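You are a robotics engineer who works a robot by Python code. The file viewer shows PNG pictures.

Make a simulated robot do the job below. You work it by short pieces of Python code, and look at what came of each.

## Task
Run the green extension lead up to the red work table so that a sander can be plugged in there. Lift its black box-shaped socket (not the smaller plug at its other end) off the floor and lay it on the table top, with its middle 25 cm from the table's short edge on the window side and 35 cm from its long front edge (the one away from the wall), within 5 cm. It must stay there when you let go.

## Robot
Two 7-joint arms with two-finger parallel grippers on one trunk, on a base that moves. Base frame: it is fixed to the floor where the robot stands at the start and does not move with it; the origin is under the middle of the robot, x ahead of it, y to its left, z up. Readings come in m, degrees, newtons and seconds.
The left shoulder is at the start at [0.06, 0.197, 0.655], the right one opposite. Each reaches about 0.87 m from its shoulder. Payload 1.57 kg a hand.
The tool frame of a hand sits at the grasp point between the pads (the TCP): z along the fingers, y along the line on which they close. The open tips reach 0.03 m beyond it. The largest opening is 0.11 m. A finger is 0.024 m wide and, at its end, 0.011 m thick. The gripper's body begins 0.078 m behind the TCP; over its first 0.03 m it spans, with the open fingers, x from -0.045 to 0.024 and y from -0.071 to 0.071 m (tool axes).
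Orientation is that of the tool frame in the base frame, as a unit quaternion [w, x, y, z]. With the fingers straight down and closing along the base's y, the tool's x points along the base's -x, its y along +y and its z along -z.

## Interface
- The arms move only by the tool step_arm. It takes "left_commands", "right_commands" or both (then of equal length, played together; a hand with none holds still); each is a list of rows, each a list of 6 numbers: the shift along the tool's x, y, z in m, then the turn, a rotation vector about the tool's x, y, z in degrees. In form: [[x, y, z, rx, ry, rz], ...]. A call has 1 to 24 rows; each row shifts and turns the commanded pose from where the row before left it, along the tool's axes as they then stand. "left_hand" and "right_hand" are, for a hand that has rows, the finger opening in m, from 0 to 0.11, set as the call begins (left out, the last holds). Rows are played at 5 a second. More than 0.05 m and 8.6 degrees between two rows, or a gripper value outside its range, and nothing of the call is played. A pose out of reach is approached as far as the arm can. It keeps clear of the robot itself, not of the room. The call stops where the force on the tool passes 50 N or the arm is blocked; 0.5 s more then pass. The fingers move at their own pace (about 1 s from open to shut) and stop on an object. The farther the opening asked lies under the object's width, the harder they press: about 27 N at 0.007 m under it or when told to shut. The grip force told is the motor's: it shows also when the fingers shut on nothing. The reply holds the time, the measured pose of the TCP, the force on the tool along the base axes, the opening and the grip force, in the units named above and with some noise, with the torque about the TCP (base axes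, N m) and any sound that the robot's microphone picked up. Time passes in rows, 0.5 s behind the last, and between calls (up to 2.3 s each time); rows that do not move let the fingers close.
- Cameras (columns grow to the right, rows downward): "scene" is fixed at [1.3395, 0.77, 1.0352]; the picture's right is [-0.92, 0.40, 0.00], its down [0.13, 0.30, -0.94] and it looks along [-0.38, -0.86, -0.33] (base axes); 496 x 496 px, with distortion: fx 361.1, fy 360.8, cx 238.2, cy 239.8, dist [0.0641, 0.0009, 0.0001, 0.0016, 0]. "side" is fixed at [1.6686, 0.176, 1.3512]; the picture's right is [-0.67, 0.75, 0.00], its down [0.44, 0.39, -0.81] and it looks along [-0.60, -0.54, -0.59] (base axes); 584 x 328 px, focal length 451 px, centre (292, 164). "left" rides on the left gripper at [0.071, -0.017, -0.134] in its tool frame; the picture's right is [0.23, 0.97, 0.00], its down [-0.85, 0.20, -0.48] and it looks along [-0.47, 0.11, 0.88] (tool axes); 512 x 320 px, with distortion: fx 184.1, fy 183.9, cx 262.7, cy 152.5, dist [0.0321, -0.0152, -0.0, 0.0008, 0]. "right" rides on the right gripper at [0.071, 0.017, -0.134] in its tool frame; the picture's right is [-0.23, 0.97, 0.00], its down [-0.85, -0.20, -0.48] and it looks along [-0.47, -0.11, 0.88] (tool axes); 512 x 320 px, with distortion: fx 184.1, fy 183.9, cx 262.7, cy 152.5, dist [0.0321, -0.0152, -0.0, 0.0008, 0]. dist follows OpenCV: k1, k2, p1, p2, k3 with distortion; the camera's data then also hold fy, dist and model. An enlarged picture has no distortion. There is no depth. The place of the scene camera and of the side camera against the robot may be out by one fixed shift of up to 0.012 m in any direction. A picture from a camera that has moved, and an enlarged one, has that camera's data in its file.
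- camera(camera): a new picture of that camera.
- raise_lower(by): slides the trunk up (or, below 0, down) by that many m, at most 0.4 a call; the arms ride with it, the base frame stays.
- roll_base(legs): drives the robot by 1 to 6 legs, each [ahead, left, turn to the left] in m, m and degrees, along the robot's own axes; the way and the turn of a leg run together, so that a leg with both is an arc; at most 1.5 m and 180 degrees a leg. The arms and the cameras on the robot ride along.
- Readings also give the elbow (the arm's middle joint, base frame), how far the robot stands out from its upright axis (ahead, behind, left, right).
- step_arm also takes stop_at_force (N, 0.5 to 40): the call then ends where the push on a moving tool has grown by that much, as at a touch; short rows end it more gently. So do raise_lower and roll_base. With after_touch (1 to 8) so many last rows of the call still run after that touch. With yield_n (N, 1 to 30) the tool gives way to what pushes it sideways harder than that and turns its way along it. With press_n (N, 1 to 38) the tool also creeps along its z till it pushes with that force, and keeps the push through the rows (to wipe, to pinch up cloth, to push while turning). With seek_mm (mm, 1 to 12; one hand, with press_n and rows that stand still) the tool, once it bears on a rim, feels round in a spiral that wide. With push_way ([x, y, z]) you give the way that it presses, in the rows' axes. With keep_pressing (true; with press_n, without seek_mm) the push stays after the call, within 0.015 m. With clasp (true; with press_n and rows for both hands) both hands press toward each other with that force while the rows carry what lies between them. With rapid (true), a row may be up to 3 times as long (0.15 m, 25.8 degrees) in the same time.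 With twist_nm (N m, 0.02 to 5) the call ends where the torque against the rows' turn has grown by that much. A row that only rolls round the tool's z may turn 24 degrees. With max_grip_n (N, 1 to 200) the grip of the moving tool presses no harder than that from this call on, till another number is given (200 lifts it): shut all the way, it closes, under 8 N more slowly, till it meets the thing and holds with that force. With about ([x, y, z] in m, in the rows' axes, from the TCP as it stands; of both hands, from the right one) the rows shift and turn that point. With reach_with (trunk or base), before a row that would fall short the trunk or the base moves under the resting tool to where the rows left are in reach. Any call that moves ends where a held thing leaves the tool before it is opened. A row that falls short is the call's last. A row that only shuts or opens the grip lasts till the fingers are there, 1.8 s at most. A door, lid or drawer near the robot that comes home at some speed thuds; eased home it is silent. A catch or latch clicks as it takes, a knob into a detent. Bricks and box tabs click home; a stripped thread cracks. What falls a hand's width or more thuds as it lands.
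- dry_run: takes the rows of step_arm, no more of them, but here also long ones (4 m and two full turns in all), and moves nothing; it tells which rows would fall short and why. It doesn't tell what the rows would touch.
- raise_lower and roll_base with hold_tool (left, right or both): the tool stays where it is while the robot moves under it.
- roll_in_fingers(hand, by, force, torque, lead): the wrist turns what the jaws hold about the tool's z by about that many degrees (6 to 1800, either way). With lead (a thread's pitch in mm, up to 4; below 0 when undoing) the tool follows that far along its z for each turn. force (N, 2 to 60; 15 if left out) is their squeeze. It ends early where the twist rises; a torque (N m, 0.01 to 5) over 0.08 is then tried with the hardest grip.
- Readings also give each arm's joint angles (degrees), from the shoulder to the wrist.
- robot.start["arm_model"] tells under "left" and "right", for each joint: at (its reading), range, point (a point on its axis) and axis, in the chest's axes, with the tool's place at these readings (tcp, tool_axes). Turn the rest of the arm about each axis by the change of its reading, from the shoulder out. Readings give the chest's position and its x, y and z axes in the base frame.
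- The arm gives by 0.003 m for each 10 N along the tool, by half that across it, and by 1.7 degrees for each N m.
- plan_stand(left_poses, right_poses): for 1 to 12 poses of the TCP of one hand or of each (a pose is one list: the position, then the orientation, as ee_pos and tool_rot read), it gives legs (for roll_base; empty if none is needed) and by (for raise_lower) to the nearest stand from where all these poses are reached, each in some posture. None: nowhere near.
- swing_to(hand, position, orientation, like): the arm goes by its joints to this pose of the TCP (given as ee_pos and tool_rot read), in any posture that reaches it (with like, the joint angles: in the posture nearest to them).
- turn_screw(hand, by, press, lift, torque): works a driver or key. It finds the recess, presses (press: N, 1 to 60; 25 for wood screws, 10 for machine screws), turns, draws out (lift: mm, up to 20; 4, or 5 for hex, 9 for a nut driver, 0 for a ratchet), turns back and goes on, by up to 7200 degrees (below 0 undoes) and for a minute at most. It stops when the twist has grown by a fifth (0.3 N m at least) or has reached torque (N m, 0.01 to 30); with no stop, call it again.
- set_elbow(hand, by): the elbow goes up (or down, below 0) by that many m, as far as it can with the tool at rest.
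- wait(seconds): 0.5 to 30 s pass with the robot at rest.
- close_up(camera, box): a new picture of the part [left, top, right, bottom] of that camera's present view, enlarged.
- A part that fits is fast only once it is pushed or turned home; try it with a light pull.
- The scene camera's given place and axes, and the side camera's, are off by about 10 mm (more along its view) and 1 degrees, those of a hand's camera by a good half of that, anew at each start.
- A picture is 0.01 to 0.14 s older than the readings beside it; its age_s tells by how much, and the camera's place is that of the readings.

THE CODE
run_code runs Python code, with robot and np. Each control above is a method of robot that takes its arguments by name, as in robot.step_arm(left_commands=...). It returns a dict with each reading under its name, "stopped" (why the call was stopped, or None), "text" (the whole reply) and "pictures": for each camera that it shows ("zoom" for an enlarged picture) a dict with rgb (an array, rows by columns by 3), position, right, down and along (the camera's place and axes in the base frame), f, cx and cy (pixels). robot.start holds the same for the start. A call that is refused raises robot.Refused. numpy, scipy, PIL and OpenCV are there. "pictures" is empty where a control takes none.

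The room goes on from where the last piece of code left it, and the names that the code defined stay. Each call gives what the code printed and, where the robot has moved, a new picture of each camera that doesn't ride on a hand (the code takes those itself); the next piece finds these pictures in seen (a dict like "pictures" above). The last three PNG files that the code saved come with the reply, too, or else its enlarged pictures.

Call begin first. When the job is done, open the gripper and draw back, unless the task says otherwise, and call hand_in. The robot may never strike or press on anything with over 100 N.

Request:
begin()

```text
The code runs in /workdir/runs/start0.
t: 0.0
left_ee_pos: [0.5174, 0.0704, 0.2733]
left_tool_rot: [-0.001, 0.0, 1.0, 0.001]
left_force: [-0.6, 0.1, -0.1]
left_moment: [0.05, -0.02, 0.04]
left_finger_gap: 0.1098
left_grip_force: 0.0
left_joint angles: [-16.6, 61.8, -1.5, 88.6, 2.7, 29.6, 13.6]
left_elbow: [0.3386, 0.1148, 0.7694]
right_ee_pos: [0.3681, -0.3124, 0.2875]
right_tool_rot: [-0.001, -0.001, 1.0, 0.001]
right_force: [-1.2, 0.2, -0.2]
right_moment: [0.03, 0.01, -0.01]
right_finger_gap: 0.1101
right_grip_force: 0.1
right_joint angles: [20.2, 48.2, -0.3, 124.9, 2.0, 6.9, -22.4]
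right_elbow: [0.2988, -0.286, 0.8339]
trunk travel left (down, up): [-0.15, 0.84]
robot x, y, heading: [0.0015, 0.0041, 0.1]
stands out: [0.569, 0.327, 0.296, 0.383]
chest position: [0.0009, -0.0004, 0.6532]
chest axes: [[1.0, 0.0, -0.0026], [0.0, 1.0, 0.0011], [0.0026, -0.0011, 1.0]]
at 0 s; pictures: scene, side
```

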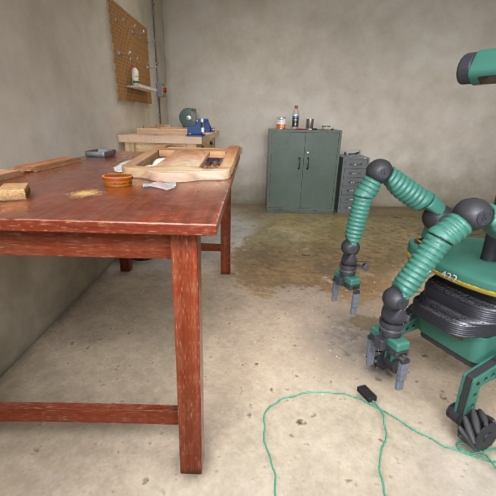

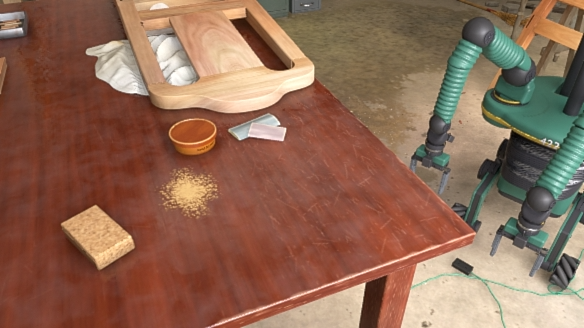

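```python
from PIL import Image
import cv2
print({k:v for k,v in robot.start.items() if k not in('pictures','text')})
for k,p in robot.start['pictures'].items(): print(k,{a:b for a,b in p.items() if a!='rgb'})
def save(p,name,scale=1):
    im=Image.fromarray(np.array(p['rgb']).astype(np.uint8))
    if scale!=1: im=im.resize((int(im.width*scale),int(im.height*scale)),Image.LANCZOS)
    im.save(name)
L=robot.camera(camera='left');R=robot.camera(camera='right')
print(L['text'])
save(L['pictures']['left'],'l.png',2);save(R['pictures']['right'],'r.png',2)
save(robot.start['pictures']['scene'],'s.png',2)
```

```text
{'stopped': None, 't': 0.0, 'left_ee_pos': [0.5174, 0.0704, 0.2733], 'left_tool_rot': [-0.001, 0.0, 1.0, 0.001], 'left_force': [-0.6, 0.1, -0.1], 'left_moment': [0.05, -0.02, 0.04], 'left_finger_gap': 0.1098, 'left_grip_force': 0.0, 'left_joint angles': [-16.6, 61.8, -1.5, 88.6, 2.7, 29.6, 13.6], 'left_elbow': [0.3386, 0.1148, 0.7694], 'right_ee_pos': [0.3681, -0.3124, 0.2875], 'right_tool_rot': [-0.001, -0.001, 1.0, 0.001], 'right_force': [-1.2, 0.2, -0.2], 'right_moment': [0.03, 0.01, -0.01], 'right_finger_gap': 0.1101, 'right_grip_force': 0.1, 'right_joint angles': [20.2, 48.2, -0.3, 124.9, 2.0, 6.9, -22.4], 'right_elbow': [0.2988, -0.286, 0.8339], 'trunk travel left (down, up)': [-0.15, 0.84], 'robot x, y, heading': [0.0015, 0.0041, 0.1], 'stands out': [0.569, 0.327, 0.296, 0.383], 'chest position': [0.0009, -0.0004, 0.6532], 'chest axes': [[1.0, 0.0, -0.0026], [0.0, 1.0, 0.0011], [0.0026, -0.0011, 1.0]], 'arm_model': {'left': {'at': [-16.64, 61.84, -1.53, 88.56, 2.69, 29.55, 13.58], 'range': [[-129.0, 129.0], [-18.0, 155.0], [-147.0, 147.0], [2.0, 147.0], [-164.0, 164.0], [-115.0, 115.0], [-172.0, 172.0]], 'point': [[0.0586, 0.1978, -0.0991], [0.0583, 0.1979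, 0.0009], [0.1369, 0.1744, 0.0451], [0.3367, 0.1157, 0.117], [0.414, 0.0953, 0.0488], [0.5157, 0.0707, -0.1338], [0.5159, 0.0706, -0.2038]], 'axis': [[-0.0026, 0.0011, 1.0], [0.2863, 0.9581, -0.0003], [-0.8435, 0.2519, -0.4744], [0.2741, 0.9614, 0.0232], [-0.483, 0.1168, 0.8678], [0.2348, 0.972, -0.0002], [-0.0042, 0.0012, 1.0]], 'slides': [False, False, False, False, False, False, False], 'tcp': [0.5167, 0.0704, -0.3768], 'tool_axes': [[-1.0, 0.0, -0.0042], [0.0, 1.0, -0.0012], [0.0042, -0.0012, -1.0]]}, 'right': {'at': [20.24, 48.2, -0.28, 124.86, 2.0, 6.86, -22.38], 'range': [[-129.0, 129.0], [-18.0, 155.0], [-147.0, 147.0], [2.0, 147.0], [-164.0, 164.0], [-115.0, 115.0], [-172.0, 172.0]], 'point': [[0.0586, -0.1966, -0.0987], [0.0583, -0.1965, 0.0013], [0.1233, -0.2205, 0.0636], [0.2972, -0.2847, 0.1826], [0.3416, -0.3016, 0.0888], [0.3657, -0.3114, -0.12], [0.366, -0.3115, -0.19]], 'axis': [[0.0026, -0.0011, -1.0], [0.3459, 0.9383, -0.0001], [0.6977, -0.2571, 0.6686], [0.3489, 0.9372, -0.0037], [0.1146, -0.0466, -0.9923], [0.3811, 0.9245, 0.0006], [0.0043, -0.0011, -1.0]], 'slides': [False, False, False, False, False, False, False], 'tcp': [0.3668, -0.3117, -0.363], 'tool_axes': [[-1.0, 0.0003, -0.0043], [0.0003, 1.0, -0.0011], [0.0043, -0.0011, -1.0]]}}}
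scene {'position': array([1.3395, 0.77  , 1.0352]), 'right': array([-0.9162,  0.4007,  0.    ]), 'down': array([ 0.1321,  0.302 , -0.9441]), 'along': array([-0.3783, -0.865 , -0.3297]), 'f': 361.1, 'cx': 238.2, 'cy': 239.8, 'fy': 360.8, 'dist': array([0.0641, 0.0009, 0.0001, 0.0016, 0.    ]), 'model': 'radial', 'age_s': 0.056}
right {'position': array([ 0.297 , -0.2941,  0.4219]), 'right': array([2.285e-01, 9.736e-01, 9.000e-04]), 'down': array([ 0.855 , -0.2011,  0.4781]), 'along': array([ 0.4656, -0.1085, -0.8783]), 'f': 184.1, 'cx': 262.7, 'cy': 152.5, 'fy': 183.9, 'dist': array([ 0.0321, -0.0152, -0.    ,  0.0008,  0.    ]), 'model': 'radial', 'age_s': 0.033}
left {'position': array([0.448 , 0.0532, 0.408 ]), 'right': array([-2.265e-01,  9.741e-01,  2.000e-04]), 'down': array([0.8549, 0.1987, 0.4793]), 'along': array([ 0.4668,  0.1086, -0.8776]), 'f': 184.1, 'cx': 262.7, 'cy': 152.5, 'fy': 183.9, 'dist': array([ 0.0321, -0.0152, -0.    ,  0.0008,  0.    ]), 'model': 'radial', 'age_s': 0.051}
side {'position': array([1.6686, 0.176 , 1.3512]), 'right': array([-0.6664,  0.7456,  0.    ]), 'down': array([ 0.4396,  0.3929, -0.8077]), 'along': array([-0.6022, -0.5383, -0.5896]), 'f': 450.6, 'cx': 292.0, 'cy': 164.0, 'age_s': 0.049}
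taken
at 0 s; pictures: l.png, r.png, s.png
```

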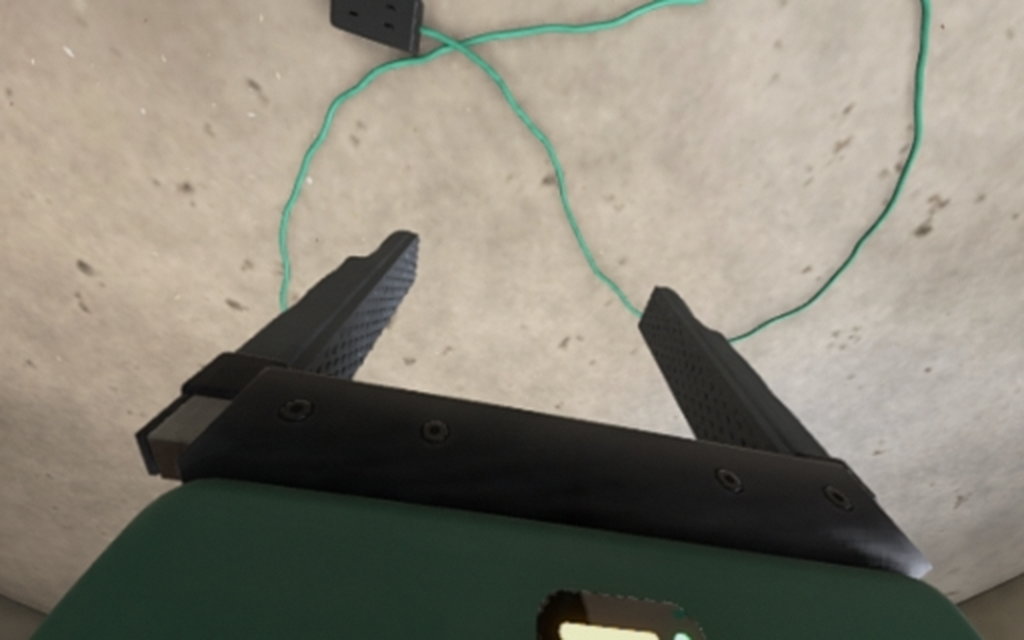

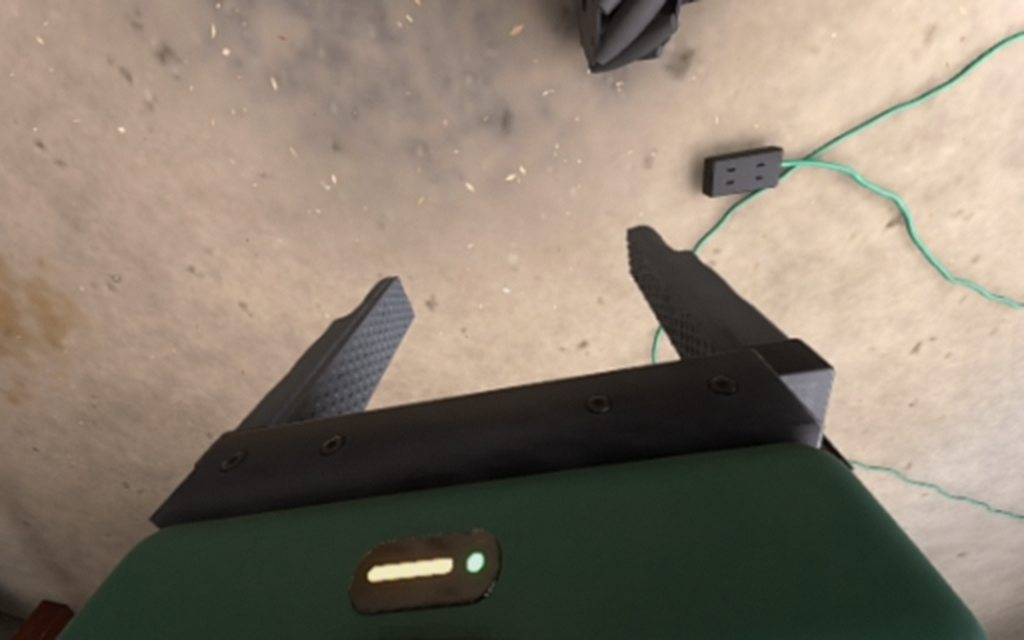

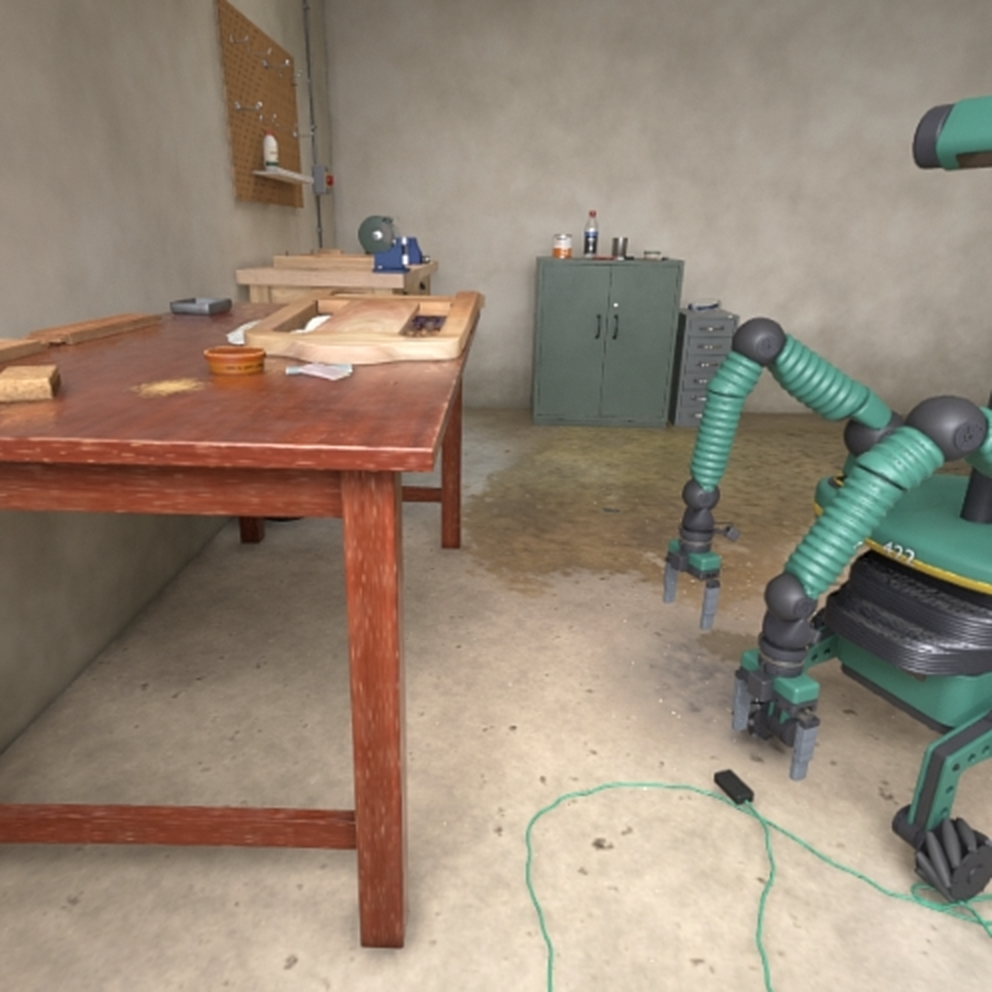

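```python
from scipy.spatial.transform import Rotation as Rot
def ray(p,u,v):
    K=np.array([[p['f'],0,p['cx']],[0,p.get('fy',p['f']),p['cy']],[0,0,1.]])
    d=p.get('dist',None)
    if d is None: d=np.zeros(5)
    x,y=cv2.undistortPoints(np.array([[[u,v]]],float),K,np.array(d,float))[0,0]
    r=np.array(p['along'])+x*np.array(p['right'])+y*np.array(p['down'])
    return np.array(p['position']),r/np.linalg.norm(r)
def onz(p,u,v,z):
    o,r=ray(p,u,v); return o+r*(z-o[2])/r[2]
def tri(*obs):
    A=np.zeros((3,3));b=np.zeros(3);rs=[]
    for p,u,v in obs:
        o,r=ray(p,u,v);M=np.eye(3)-np.outer(r,r);A+=M;b+=M@o;rs.append((o,M))
    X=np.linalg.solve(A,b)
    return X,[float(np.linalg.norm(M@(X-o))) for o,M in rs]
def proj(p,X):
    d=np.array(X)-np.array(p['position'])
    c=np.array([d@p['right'],d@p['down'],d@p['along']])
    K=np.array([[p['f'],0,p['cx']],[0,p.get('fy',p['f']),p['cy']],[0,0,1.]])
    dd=p.get('dist',None)
    if dd is None: dd=np.zeros(5)
    return cv2.projectPoints(c[None],np.zeros(3),np.zeros(3),K,np.array(dd,float))[0][0,0]
S0=robot.start['pictures']['scene'];D0=robot.start['pictures']['side']
np.set_printoptions(precision=4,suppress=True)
print(tri((S0,216.5,225),(D0,475,233)))
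print(tri((S0,366.5,393),(D0,462,266)))
print(onz(R['pictures']['right'],371,86,0.02))
z1=robot.close_up(camera='scene',box=[330,330,496,496])['pictures']['zoom']
z2=robot.close_up(camera='side',box=[400,190,584,328])['pictures']['zoom']
z3=robot.close_up(camera='scene',box=[100,130,260,290])['pictures']['zoom']
print({a:b for a,b in z1.items() if a!='rgb'},z1['rgb'].shape)
```

```text
(array([1.0688, 0.0441, 0.8078]), [0.009189837610934665, 0.00918983761093462])
(array([ 0.3793, -0.1128, -0.0066]), [0.026090733540972477, 0.02609073354097267])
[ 0.4093 -0.0915  0.02  ]
{'position': array([1.3395, 0.77  , 1.0352]), 'right': array([-0.9162,  0.4007,  0.    ]), 'down': array([ 0.1321,  0.302 , -0.9441]), 'along': array([-0.3783, -0.865 , -0.3297]), 'f': 1115.5, 'cx': -272.2, 'cy': -269.1, 'age_s': 0.056} (496, 496, 3)
at 0 s; pictures: 004_zoom.png, 005_zoom.png, 006_zoom.png
```

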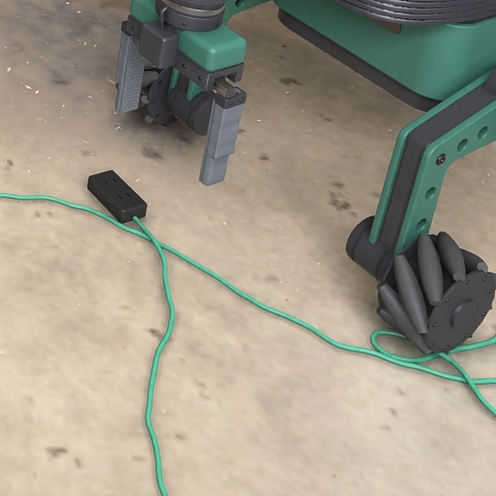

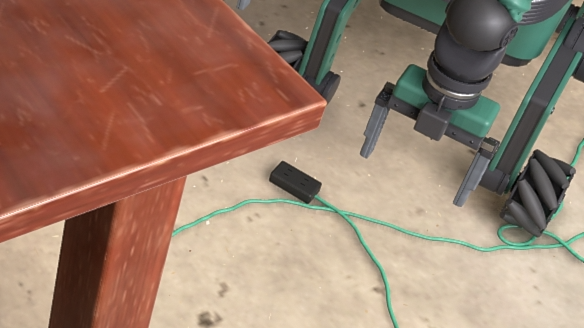

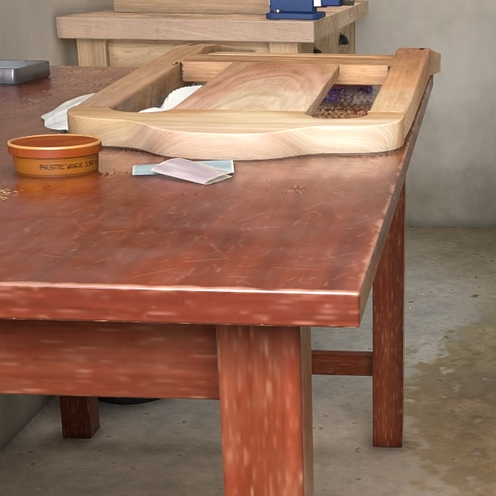

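```python
for z in (0.76,0.78,0.8,0.82):
    print(z,'side corner',onz(D0,475,233,z),'front',onz(D0,317,81,z),'short',onz(D0,212,325,z))
    print(z,'scene corner',onz(S0,216.5,225,z),'front',onz(S0,232,177,z),'short',onz(S0,0,218,z))
print('leg foot',onz(S0,202,473,0),onz(S0,180,473,0),onz(S0,230,273,0),onz(S0,131,270,0))
print('wall',onz(S0,0,377,0),onz(S0,110,263,0))
for uv in [(366,393),(375,402),(385,425),(380,465),(385,495),(330,392),(280,399),(264,420),(275,495),(420,432),(455,449),(495,458)]:
    print(uv,onz(S0,*uv,0.003))
```

```text
0.76 side corner [1.0009 0.0307 0.76  ] front [ 0.7028 -0.5875  0.76  ] short [ 1.4486 -0.181   0.76  ]
0.76 scene corner [ 1.0287 -0.0826  0.76  ] front [ 0.6991 -0.7654  0.76  ] short [ 1.5446 -0.376   0.76  ]
0.78 side corner [1.0235 0.0356 0.78  ] front [ 0.7355 -0.5617  0.78  ] short [ 1.456  -0.1689  0.78  ]
0.78 scene corner [ 1.0513 -0.0206  0.78  ] front [ 0.7457 -0.6538  0.78  ] short [ 1.5297 -0.2927  0.78  ]
0.8 side corner [1.0461 0.0405 0.8   ] front [ 0.7681 -0.5359  0.8   ] short [ 1.4635 -0.1568  0.8   ]
0.8 scene corner [1.0738 0.0413 0.8   ] front [ 0.7922 -0.5423  0.8   ] short [ 1.5148 -0.2094  0.8   ]
0.82 side corner [1.0687 0.0454 0.82  ] front [ 0.8008 -0.51    0.82  ] short [ 1.4709 -0.1448  0.82  ]
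0.82 scene corner [1.0964 0.1033 0.82  ] front [ 0.8388 -0.4307  0.82  ] short [ 1.4999 -0.1261  0.82  ]
leg foot [ 1.1099 -0.0298  0.    ] [ 1.1706 -0.0569  0.    ] [ 0.4812 -1.3334  0.    ] [ 1.0947 -1.6595  0.    ]
wall [ 1.731  -0.7741  0.    ] [ 1.2155 -1.8502  0.    ]
(366, 393) [ 0.4243 -0.0877  0.003 ]
(375, 402) [ 0.4259 -0.0394  0.003 ]
(385, 425) [0.471 0.054 0.003]
(380, 465) [0.5985 0.1608 0.003 ]
(385, 495) [0.6534 0.2346 0.003 ]
(330, 392) [ 0.5495 -0.1447  0.003 ]
(280, 399) [ 0.7471 -0.1886  0.003 ]
(264, 420) [ 0.8486 -0.1255  0.003 ]
(275, 495) [0.9406 0.1165 0.003 ]
(420, 432) [0.3837 0.119  0.003 ]
(455, 449) [0.3352 0.2058 0.003 ]
(495, 458) [0.2502 0.271  0.003 ]
at 0 s; pictures: none, as the robot has not moved
```

```python
st={'r':robot.start}
def upd(r):
    if 'left_ee_pos' in r: st['r']=r
    return r
def q2R(q): return Rot.from_quat([q[1],q[2],q[3],q[0]])
def R2q(Rr):
    q=Rr.as_quat(); return [float(q[3]),float(q[0]),float(q[1]),float(q[2])]
def pose(h):
    r=st['r']; return np.array(r[h+'_ee_pos']),q2R(r[h+'_tool_rot'])
def rows_to(p0,R0,p1,R1,step=0.04,ang=7.5):
    rv=(R0.inv()*R1).as_rotvec()
    n=max(1,int(np.ceil(np.linalg.norm(p1-p0)/step)),int(np.ceil(np.degrees(np.linalg.norm(rv))/ang)))
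    rows=[];Rc=R0
    for i in range(n):
        d=Rc.inv().apply((p1-p0)/n)
        rows.append([float(x) for x in list(d)+list(np.degrees(rv/n))])
        Rc=Rc*Rot.from_rotvec(rv/n)
    return rows
def brief(r,h):
    print('t',r['t'],'stopped',r['stopped'],'|',h,r[h+'_ee_pos'],r[h+'_tool_rot'],'F',r[h+'_force'],'gap',r[h+'_finger_gap'],'grip',r[h+'_grip_force'],'J',r[h+'_joint angles'],'elbow',r[h+'_elbow'])
def go(h,p1,R1=None,step=0.04,ang=7.5,quiet=False,**kw):
    p0,R0=pose(h)
    if R1 is None: R1=R0
    rows=rows_to(p0,R0,np.array(p1,float),R1,step,ang)
    for i in range(0,len(rows),24):
        r=upd(robot.step_arm(**{h+'_commands':rows[i:i+24]},**kw))
        if r['stopped']: break
    if not quiet: brief(r,h)
    return r
def dry(h,p1,R1=None):
    p0,R0=pose(h)
    if R1 is None: R1=R0
    rows=rows_to(p0,R0,np.array(p1,float),R1,0.1,20)
    print(robot.dry_run(**{h+'_commands':rows})['text'])
def cam(c,name=None,scale=2):
    p=robot.camera(camera=c)['pictures'][c]
    if name: save(p,name,scale)
    return p
DOWN=q2R([0,0,1,0])
def Rz(a): return Rot.from_euler('z',a,degrees=True)
def Rx(a): return Rot.from_euler('x',a,degrees=True)
def Ry(a): return Rot.from_euler('y',a,degrees=True)
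r=upd(robot.raise_lower(by=0.35));print(r['text'])
r=go('left',[0.45,0.3,0.7],Rx(10)*Ry(25)*DOWN)
L1=cam('left','l.png');R1=cam('right','r.png')
```

```text
t: 4.8
left_ee_pos: [0.5187, 0.0692, 0.6236]
left_tool_rot: [-0.001, 0.0, 1.0, 0.001]
left_force: [0.7, -0.6, 0.3]
left_moment: [-0.04, 0.0, 0.03]
left_finger_gap: 0.1098
left_grip_force: 0.1
left_joint angles: [-16.8, 61.6, -1.7, 88.8, 2.9, 29.7, 13.5]
left_elbow: [0.3394, 0.1144, 1.1207]
right_ee_pos: [0.3684, -0.3124, 0.6368]
right_tool_rot: [-0.001, -0.001, 1.0, 0.001]
right_force: [-0.1, 0.5, 0.2]
right_moment: [-0.02, 0.01, -0.02]
right_finger_gap: 0.1101
right_grip_force: 0.1
right_joint angles: [20.1, 47.9, -0.4, 125.0, 3.1, 7.0, -23.5]
right_elbow: [0.2998, -0.2826, 1.1868]
trunk travel left (down, up): [-0.5, 0.49]
robot x, y, heading: [0.0015, 0.0041, 0.1]
stands out: [0.569, 0.327, 0.296, 0.384]
chest position: [0.002, -0.0017, 1.003]
chest axes: [[1.0, 0.0, -0.0025], [0.0, 1.0, 0.0011], [0.0025, -0.0011, 1.0]]
t 7.2 stopped None | left [0.4482, 0.3016, 0.7] [-0.213, -0.017, 0.973, 0.084] F [0.3, -0.4, -0.3] gap 0.1098 grip 0.0 J [1.2, 56.6, -9.5, 87.0, -5.1, 60.2, -2.7] elbow [0.3381, 0.2103, 1.1436]
at 7 s; pictures: scene, side, l.png, r.png
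```

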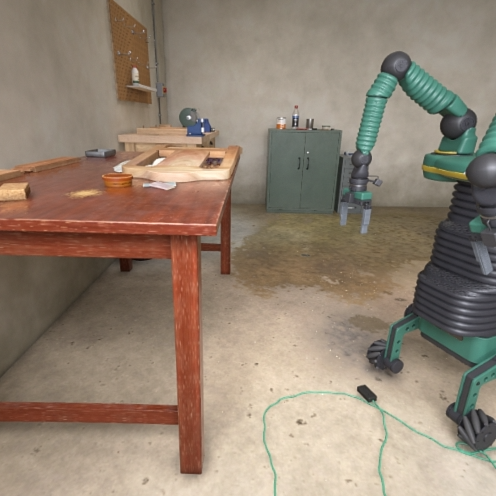

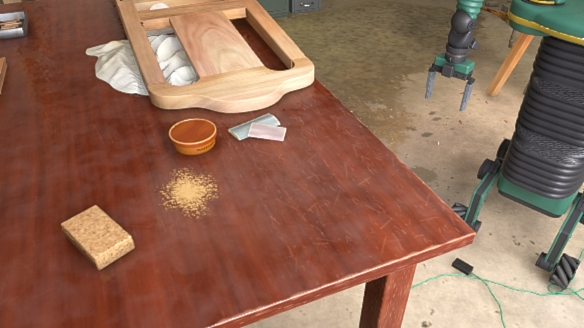

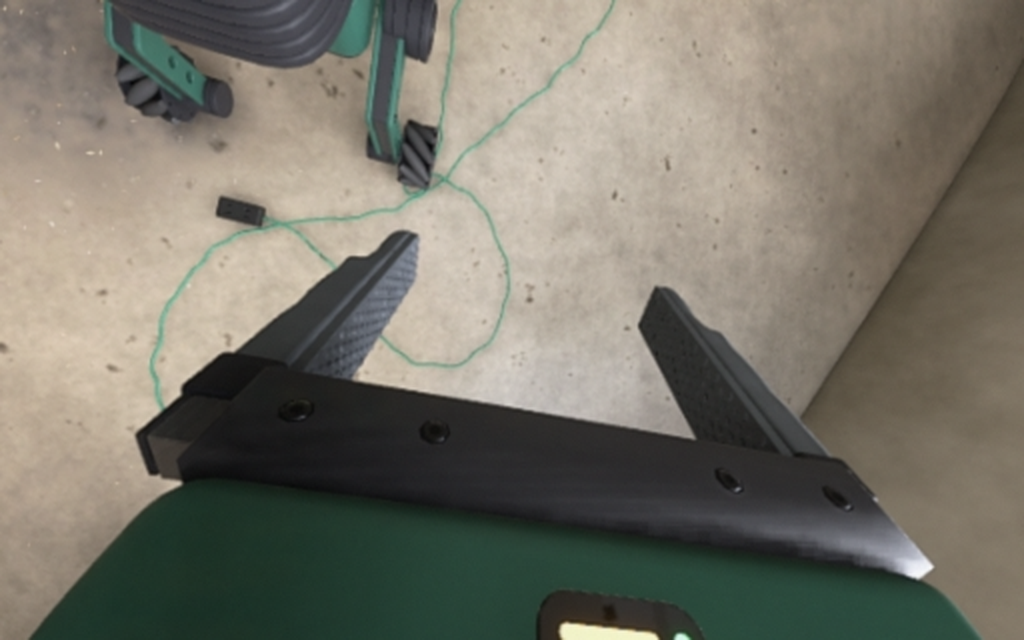

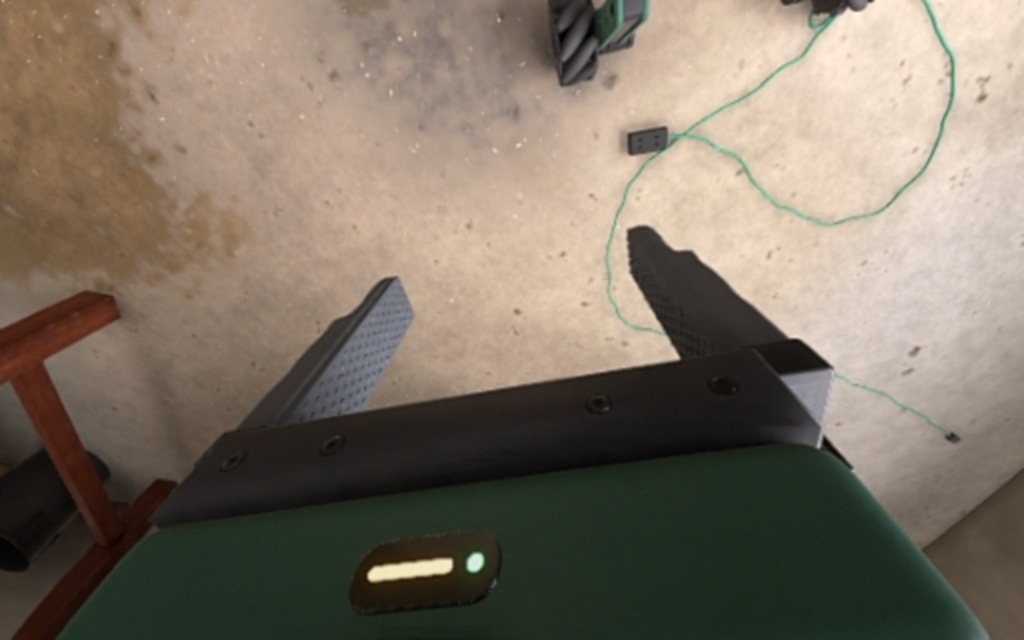

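```python
r=go('left',[0.3,0.48,0.62],Rx(5)*Ry(45)*DOWN)
L2=cam('left','l.png')
z=robot.close_up(camera='left',box=[130,0,370,150])['pictures']['zoom'];save(z,'z.png',2)
r=go('left',[0.35,0.62,0.85],Rz(65)*Ry(-70)*DOWN)
L3=cam('left','l2.png')
```

```text
t 9.8 stopped None | left [0.3012, 0.4792, 0.6226] [-0.385, -0.02, 0.922, 0.041] F [-0.6, 0.0, -1.1] gap 0.1098 grip 0.1 J [22.8, 76.6, -15.3, 75.8, -11.1, 66.7, -21.2] elbow [0.3422, 0.327, 1.045]
t 13.7 stopped None | left [0.3503, 0.6202, 0.8494] [0.484, -0.441, 0.692, 0.305] F [0.1, -0.5, 0.1] gap 0.1098 grip 0.0 J [21.2, 39.8, -29.1, 136.5, 13.8, -57.2, 17.3] elbow [0.2588, 0.2936, 1.2214]
at 14 s; pictures: scene, side, l.png, z.png, l2.png
```

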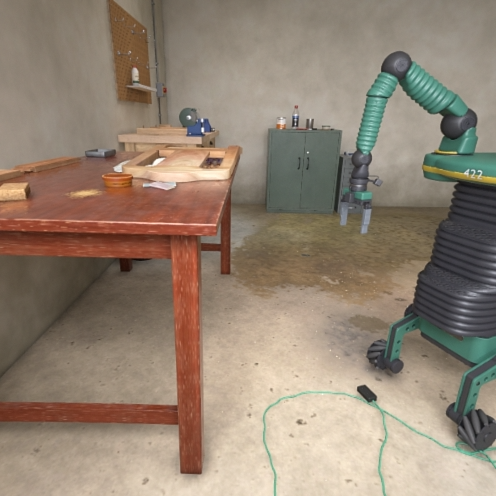

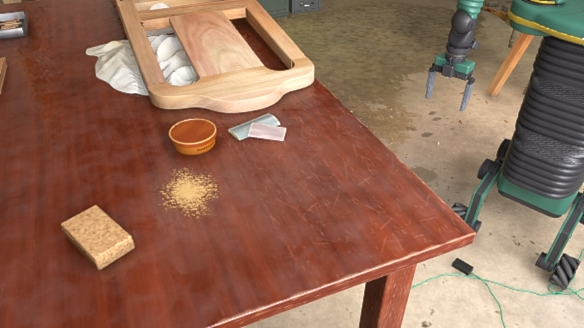

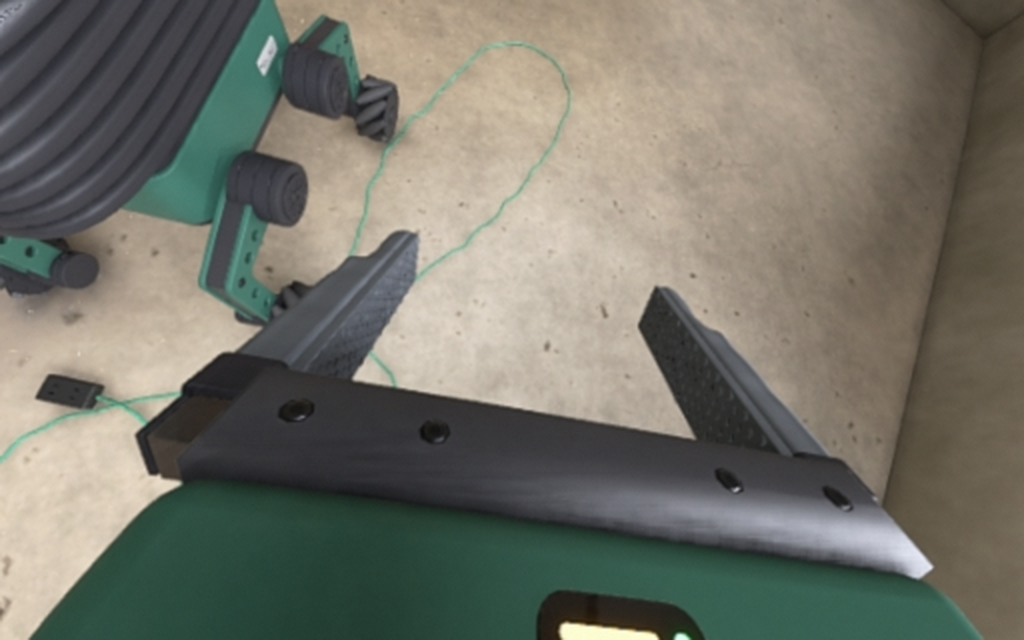

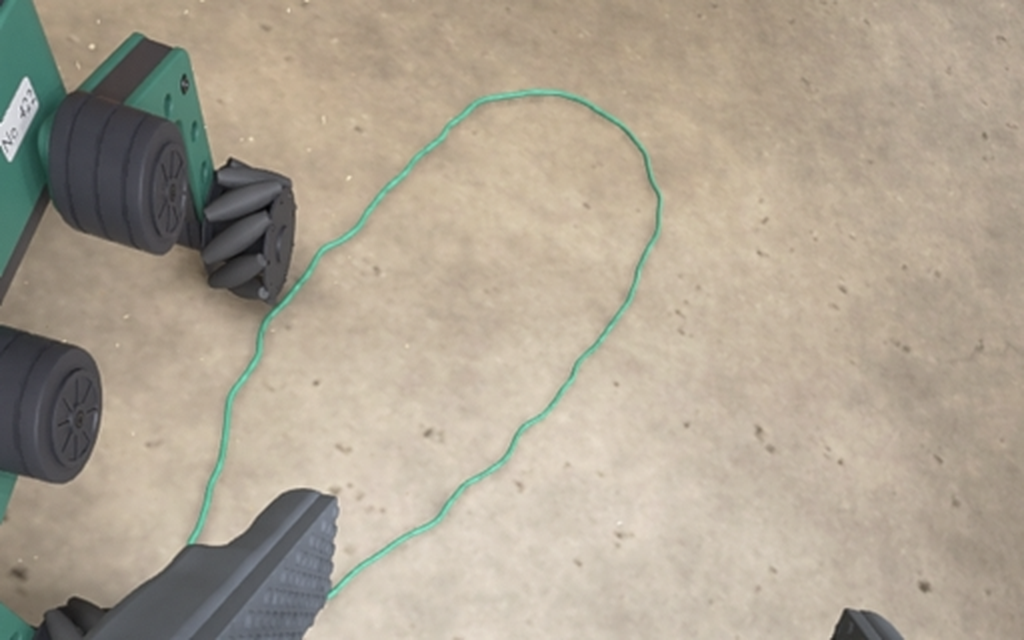

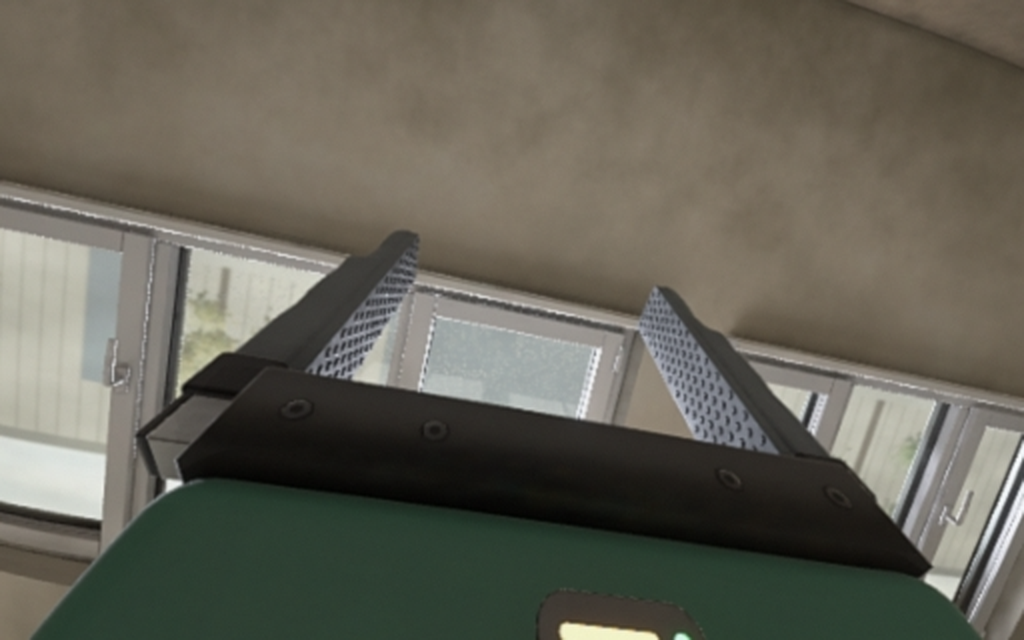

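```python
r=go('left',[0.45,0.42,0.55],Rz(25)*Ry(20)*DOWN)
r=go('left',[0.42,0.38,0.45],Rz(25)*Ry(20)*DOWN)
L4=cam('left','l.png')
u,v=proj(L4,[0.28,0.27,0]);print(u,v)
z=robot.close_up(camera='left',box=[int(u-56),max(0,int(v-35)),int(u+56),max(0,int(v-35))+70])['pictures']['zoom'];save(z,'z.png',2);Z4=z
r=go('right',[0.3,-0.52,0.72],Rx(-15)*Ry(30)*DOWN)
R2=cam('right','r.png')
```

```text
t 16.7 stopped None | left [0.4496, 0.4193, 0.5487] [-0.17, -0.215, 0.961, -0.035] F [0.1, -0.2, 0.1] gap 0.1098 grip 0.1 J [29.6, 83.4, 1.0, 59.2, -3.1, 57.3, -2.0] elbow [0.3303, 0.3508, 1.0033]
t 17.8 stopped None | left [0.4184, 0.38, 0.4488] [-0.169, -0.212, 0.962, -0.039] F [0.1, 0.7, -0.4] gap 0.1098 grip 0.2 J [27.7, 96.0, 1.4, 55.6, -2.6, 48.2, -0.7] elbow [0.3304, 0.3393, 0.9335]
251.04261492304636 72.72675733919286
t 20.1 stopped None | right [0.2979, -0.5186, 0.7204] [-0.257, 0.035, 0.958, -0.126] F [0.0, 0.7, -0.5] gap 0.1101 grip 0.0 J [17.3, 53.4, -25.6, 100.0, -11.0, 47.2, -23.3] elbow [0.3099, -0.2929, 1.1612]
at 20 s; pictures: scene, side, l.png, z.png, r.png
```

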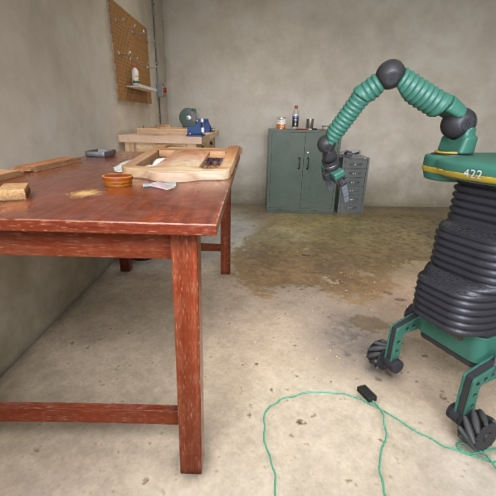

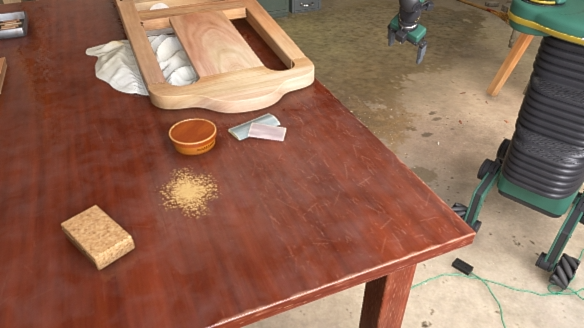

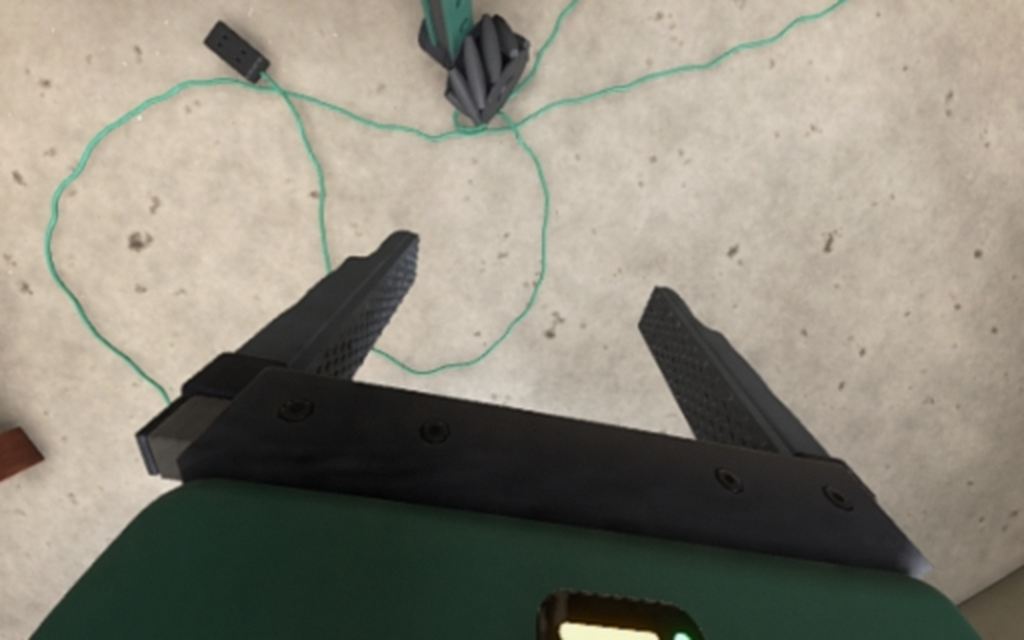

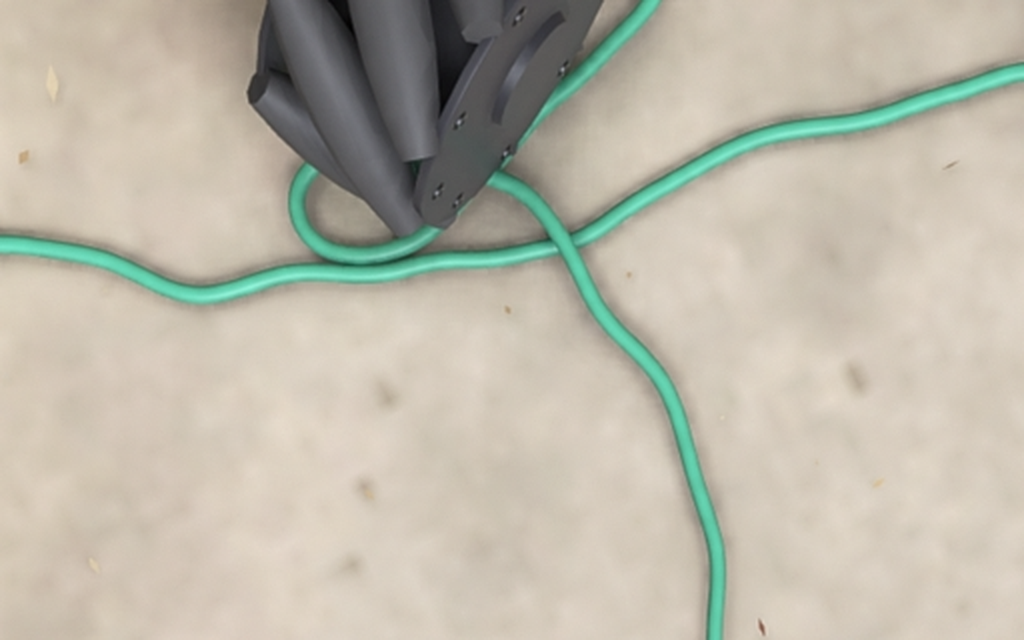

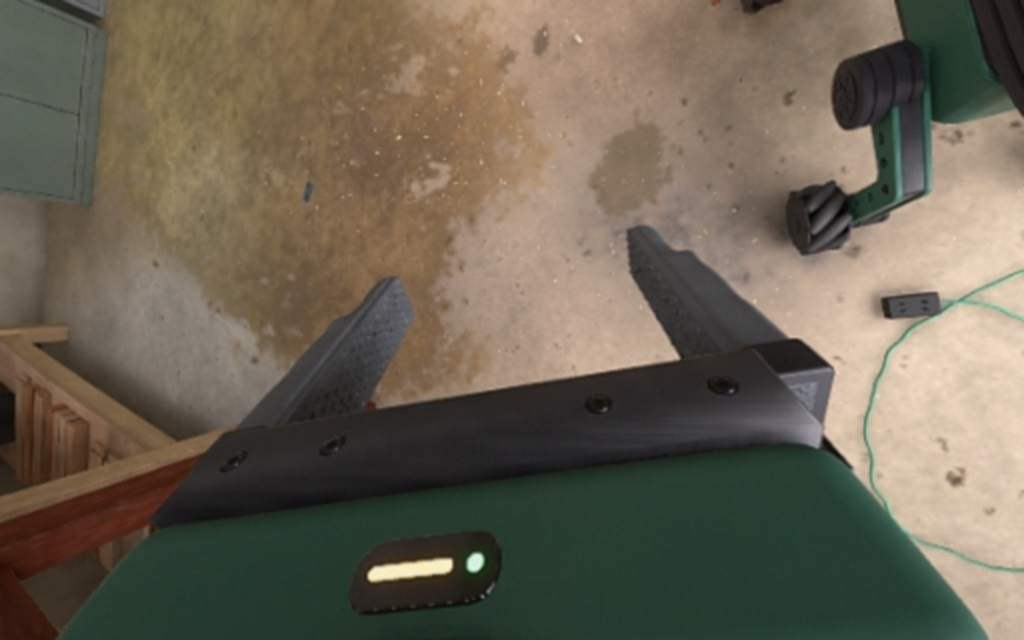

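```python
print('trestle leg',onz(D0,492,95,0),onz(R2,357,2,0))
C=np.array([1.055,0.04]);ea=np.array([-0.435,-0.900]);eb=np.array([0.900,-0.435])
def ab(X): d=np.array(X[:2])-C; return np.array([d@ea,d@eb])
for n,uv in dict(dust=(190,190),dust_r=(218,190),dust_near=(195,217),tin=(193,148),paper=(268,138),block=(100,250),block_r=(133,248)).items():
    X=onz(D0,*uv,0.805);print(n,X,ab(X))
T=C+0.25*ea+0.35*eb;print(T,proj(D0,[*T,0.805]))
def topview(p,z,xr,yr,res=0.003):
    xs=np.arange(xr[1],xr[0],-res);ys=np.arange(yr[1],yr[0],-res)
    X,Y=np.meshgrid(xs,ys,indexing='ij');P=np.stack([X,Y,np.full_like(X,z)],-1)-np.array(p['position'])
    cz=P@p['along'];x=(P@p['right'])/cz;y=(P@p['down'])/cz
    d=p.get('dist',np.zeros(5));r2=x*x+y*y;k=1+d[0]*r2+d[1]*r2*r2
    xd=x*k+2*d[2]*x*y+d[3]*(r2+2*x*x);yd=y*k+d[2]*(r2+2*y*y)+2*d[3]*x*y
    u=xd*p['f']+p['cx'];v=yd*p.get('fy',p['f'])+p['cy']
    bad=(cz<=0)|(r2>3);u[bad]=-9;v[bad]=-9
    return cv2.remap(np.array(p['rgb']).astype(np.uint8),u.astype(np.float32),v.astype(np.float32),cv2.INTER_LINEAR)
ims=[topview(p,0.003,(-0.9,1.4),(-0.6,1.1)) for p in (L2,L4,R1)]
for im in ims:
    for x in np.arange(-0.8,1.41,0.2):
        i=int((1.4-x)/0.003);cv2.line(im,(0,i),(2000,i),(255,255,0),1);cv2.putText(im,'%.1f'%x,(0,i),0,0.4,(255,0,0))
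    for y in np.arange(-0.6,1.1,0.2):
        j=int((1.1-y)/0.003);cv2.line(im,(j,0),(j,2000),(255,255,0),1);cv2.putText(im,'%.1f'%y,(j,12),0,0.4,(255,0,0))
Image.fromarray(np.hstack(ims)).save('plan.png')
```

```text
trestle leg [-1.1308 -0.5999  0.    ] [-0.2419 -0.2698  0.    ]
dust [ 1.3029 -0.4116  0.805 ] [0.2986 0.4195]
dust_r [ 1.2673 -0.3718  0.805 ] [0.2783 0.3702]
dust_near [ 1.3439 -0.3447  0.805 ] [0.2205 0.4273]
tin [ 1.2096 -0.5213  0.805 ] [0.4379 0.3833]
paper [ 1.073  -0.4282  0.805 ] [0.4136 0.2199]
block [ 1.4965 -0.3976  0.805 ] [0.2018 0.5877]
block_r [ 1.4582 -0.3613  0.805 ] [0.1858 0.5375]
[ 1.2612 -0.3372] [232.5944 196.2816]
at 20 s; pictures: plan.png
```

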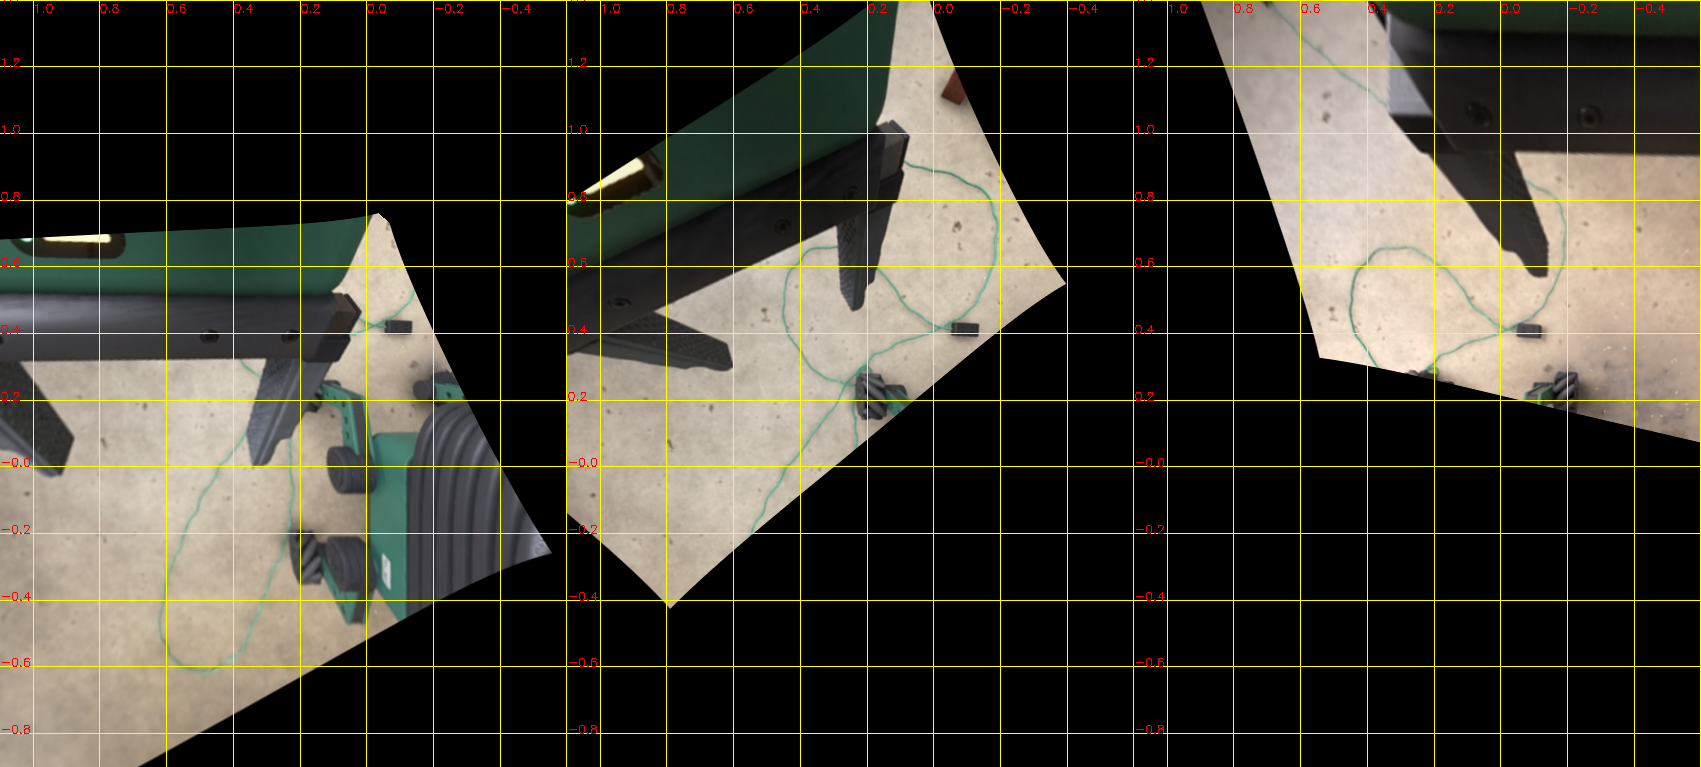

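```python
r=go('right',[0.12,-0.52,0.70],Rz(-60)*DOWN)
r=go('left',[0.42,0.36,0.6],DOWN)
r=upd(robot.roll_base(legs=[[-0.04,-0.10,0],[0.02,-0.32,0]]));print(r['text'])
L5=cam('left','l.png')
```

```text
t 22.4 stopped None | right [0.1194, -0.5223, 0.7] [0.002, 0.499, 0.867, -0.001] F [-0.3, 0.3, -0.5] gap 0.1101 grip 0.0 J [72.4, 36.3, -8.2, 128.4, 18.4, 16.2, -36.8] elbow [0.117, -0.4017, 1.2315]
t 24.4 stopped None | left [0.4214, 0.3607, 0.5996] [0.0, -0.001, 1.0, 0.001] F [0.2, -0.2, 0.3] gap 0.1098 grip 0.1 J [27.5, 58.7, 3.5, 106.8, -11.9, 14.8, -14.0] elbow [0.312, 0.327, 1.1358]
t: 28.0
left_ee_pos: [0.401, -0.0591, 0.5989]
left_tool_rot: [-0.001, 0.0, 1.0, 0.0]
left_force: [-0.2, -0.6, 0.3]
left_moment: [0.04, 0.0, 0.01]
left_finger_gap: 0.1098
left_grip_force: 0.1
left_joint angles: [27.5, 58.7, 3.5, 106.7, -11.9, 14.9, -14.0]
left_elbow: [0.2937, -0.0985, 1.1353]
right_ee_pos: [0.0981, -0.9411, 0.7022]
right_tool_rot: [0.002, 0.5, 0.866, 0.0]
right_force: [0.2, 0.2, 0.1]
right_moment: [0.03, 0.02, 0.0]
right_finger_gap: 0.1101
right_grip_force: 0.1
right_joint angles: [72.3, 36.3, -8.3, 128.4, 18.4, 16.3, -36.8]
right_elbow: [0.0953, -0.8201, 1.2329]
trunk travel left (down, up): [-0.498, 0.492]
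robot x, y, heading: [-0.0201, -0.4211, -0.3]
stands out: [0.47, 0.324, 0.433, 0.569]
chest position: [-0.0191, -0.4192, 1.0014]
chest axes: [[1.0, -0.0032, -0.0015], [0.0032, 1.0, -0.001], [0.0015, 0.001, 1.0]]
at 28 s; pictures: scene, side, l.png
```

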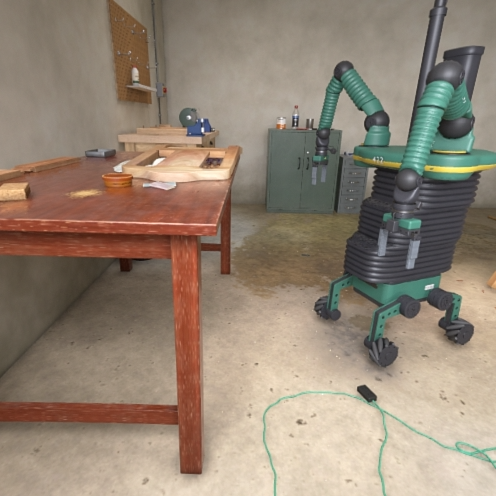

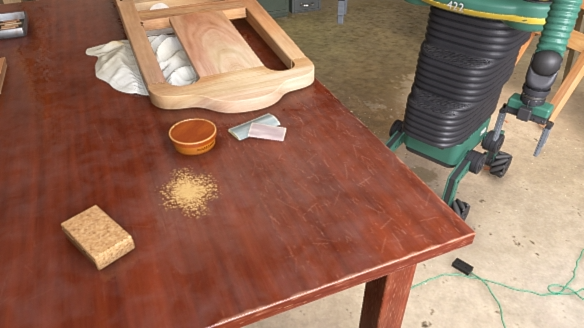

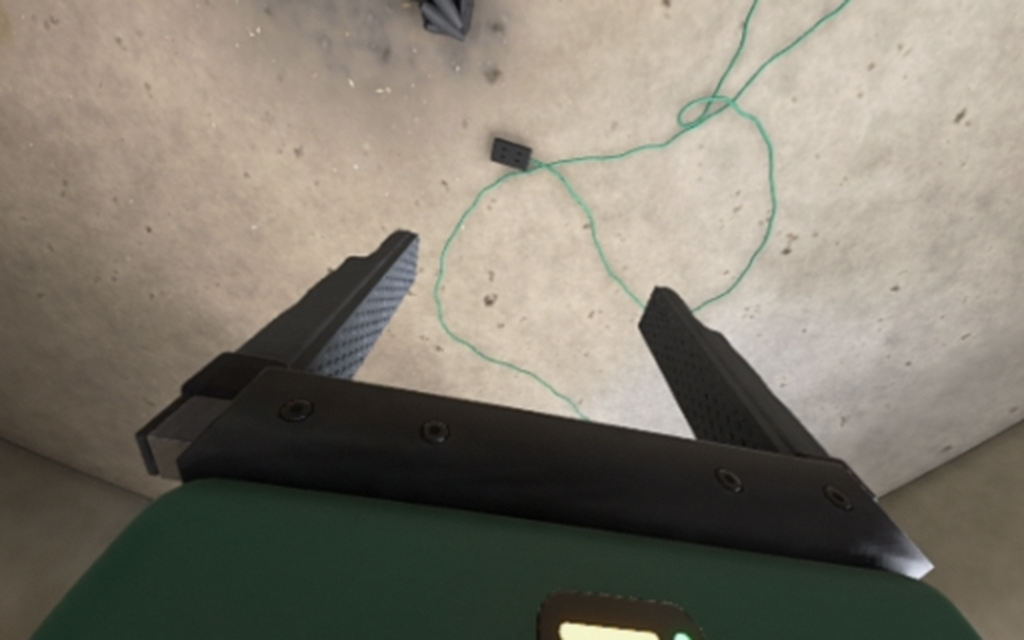

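```python
z=robot.close_up(camera='left',box=[310,25,406,85])['pictures']['zoom'];save(z,'z.png',2)
RG=Rz(-90)*Ry(-25)*DOWN
r=upd(robot.raise_lower(by=-0.4));print(r['chest position'],r['left_ee_pos'],r['right_ee_pos'])
dry('left',[0.41,-0.05,0.14],RG)
r=go('left',[0.41,-0.05,0.14],RG)
L6=cam('left','l.png')
```

```text
[-0.0191, -0.4189, 0.6036] [0.4017, -0.0596, 0.2006] [0.0968, -0.9415, 0.302]
every row is in reach
t 37.1 stopped None | left [0.4094, -0.0505, 0.1389] [0.153, 0.69, 0.691, -0.154] F [0.1, -0.5, -0.6] gap 0.1098 grip 0.2 J [65.9, 89.4, 42.3, 79.7, -42.0, 45.5, -107.6] elbow [0.1877, 0.051, 0.5795]
at 37 s; pictures: scene, side, z.png, l.png
```

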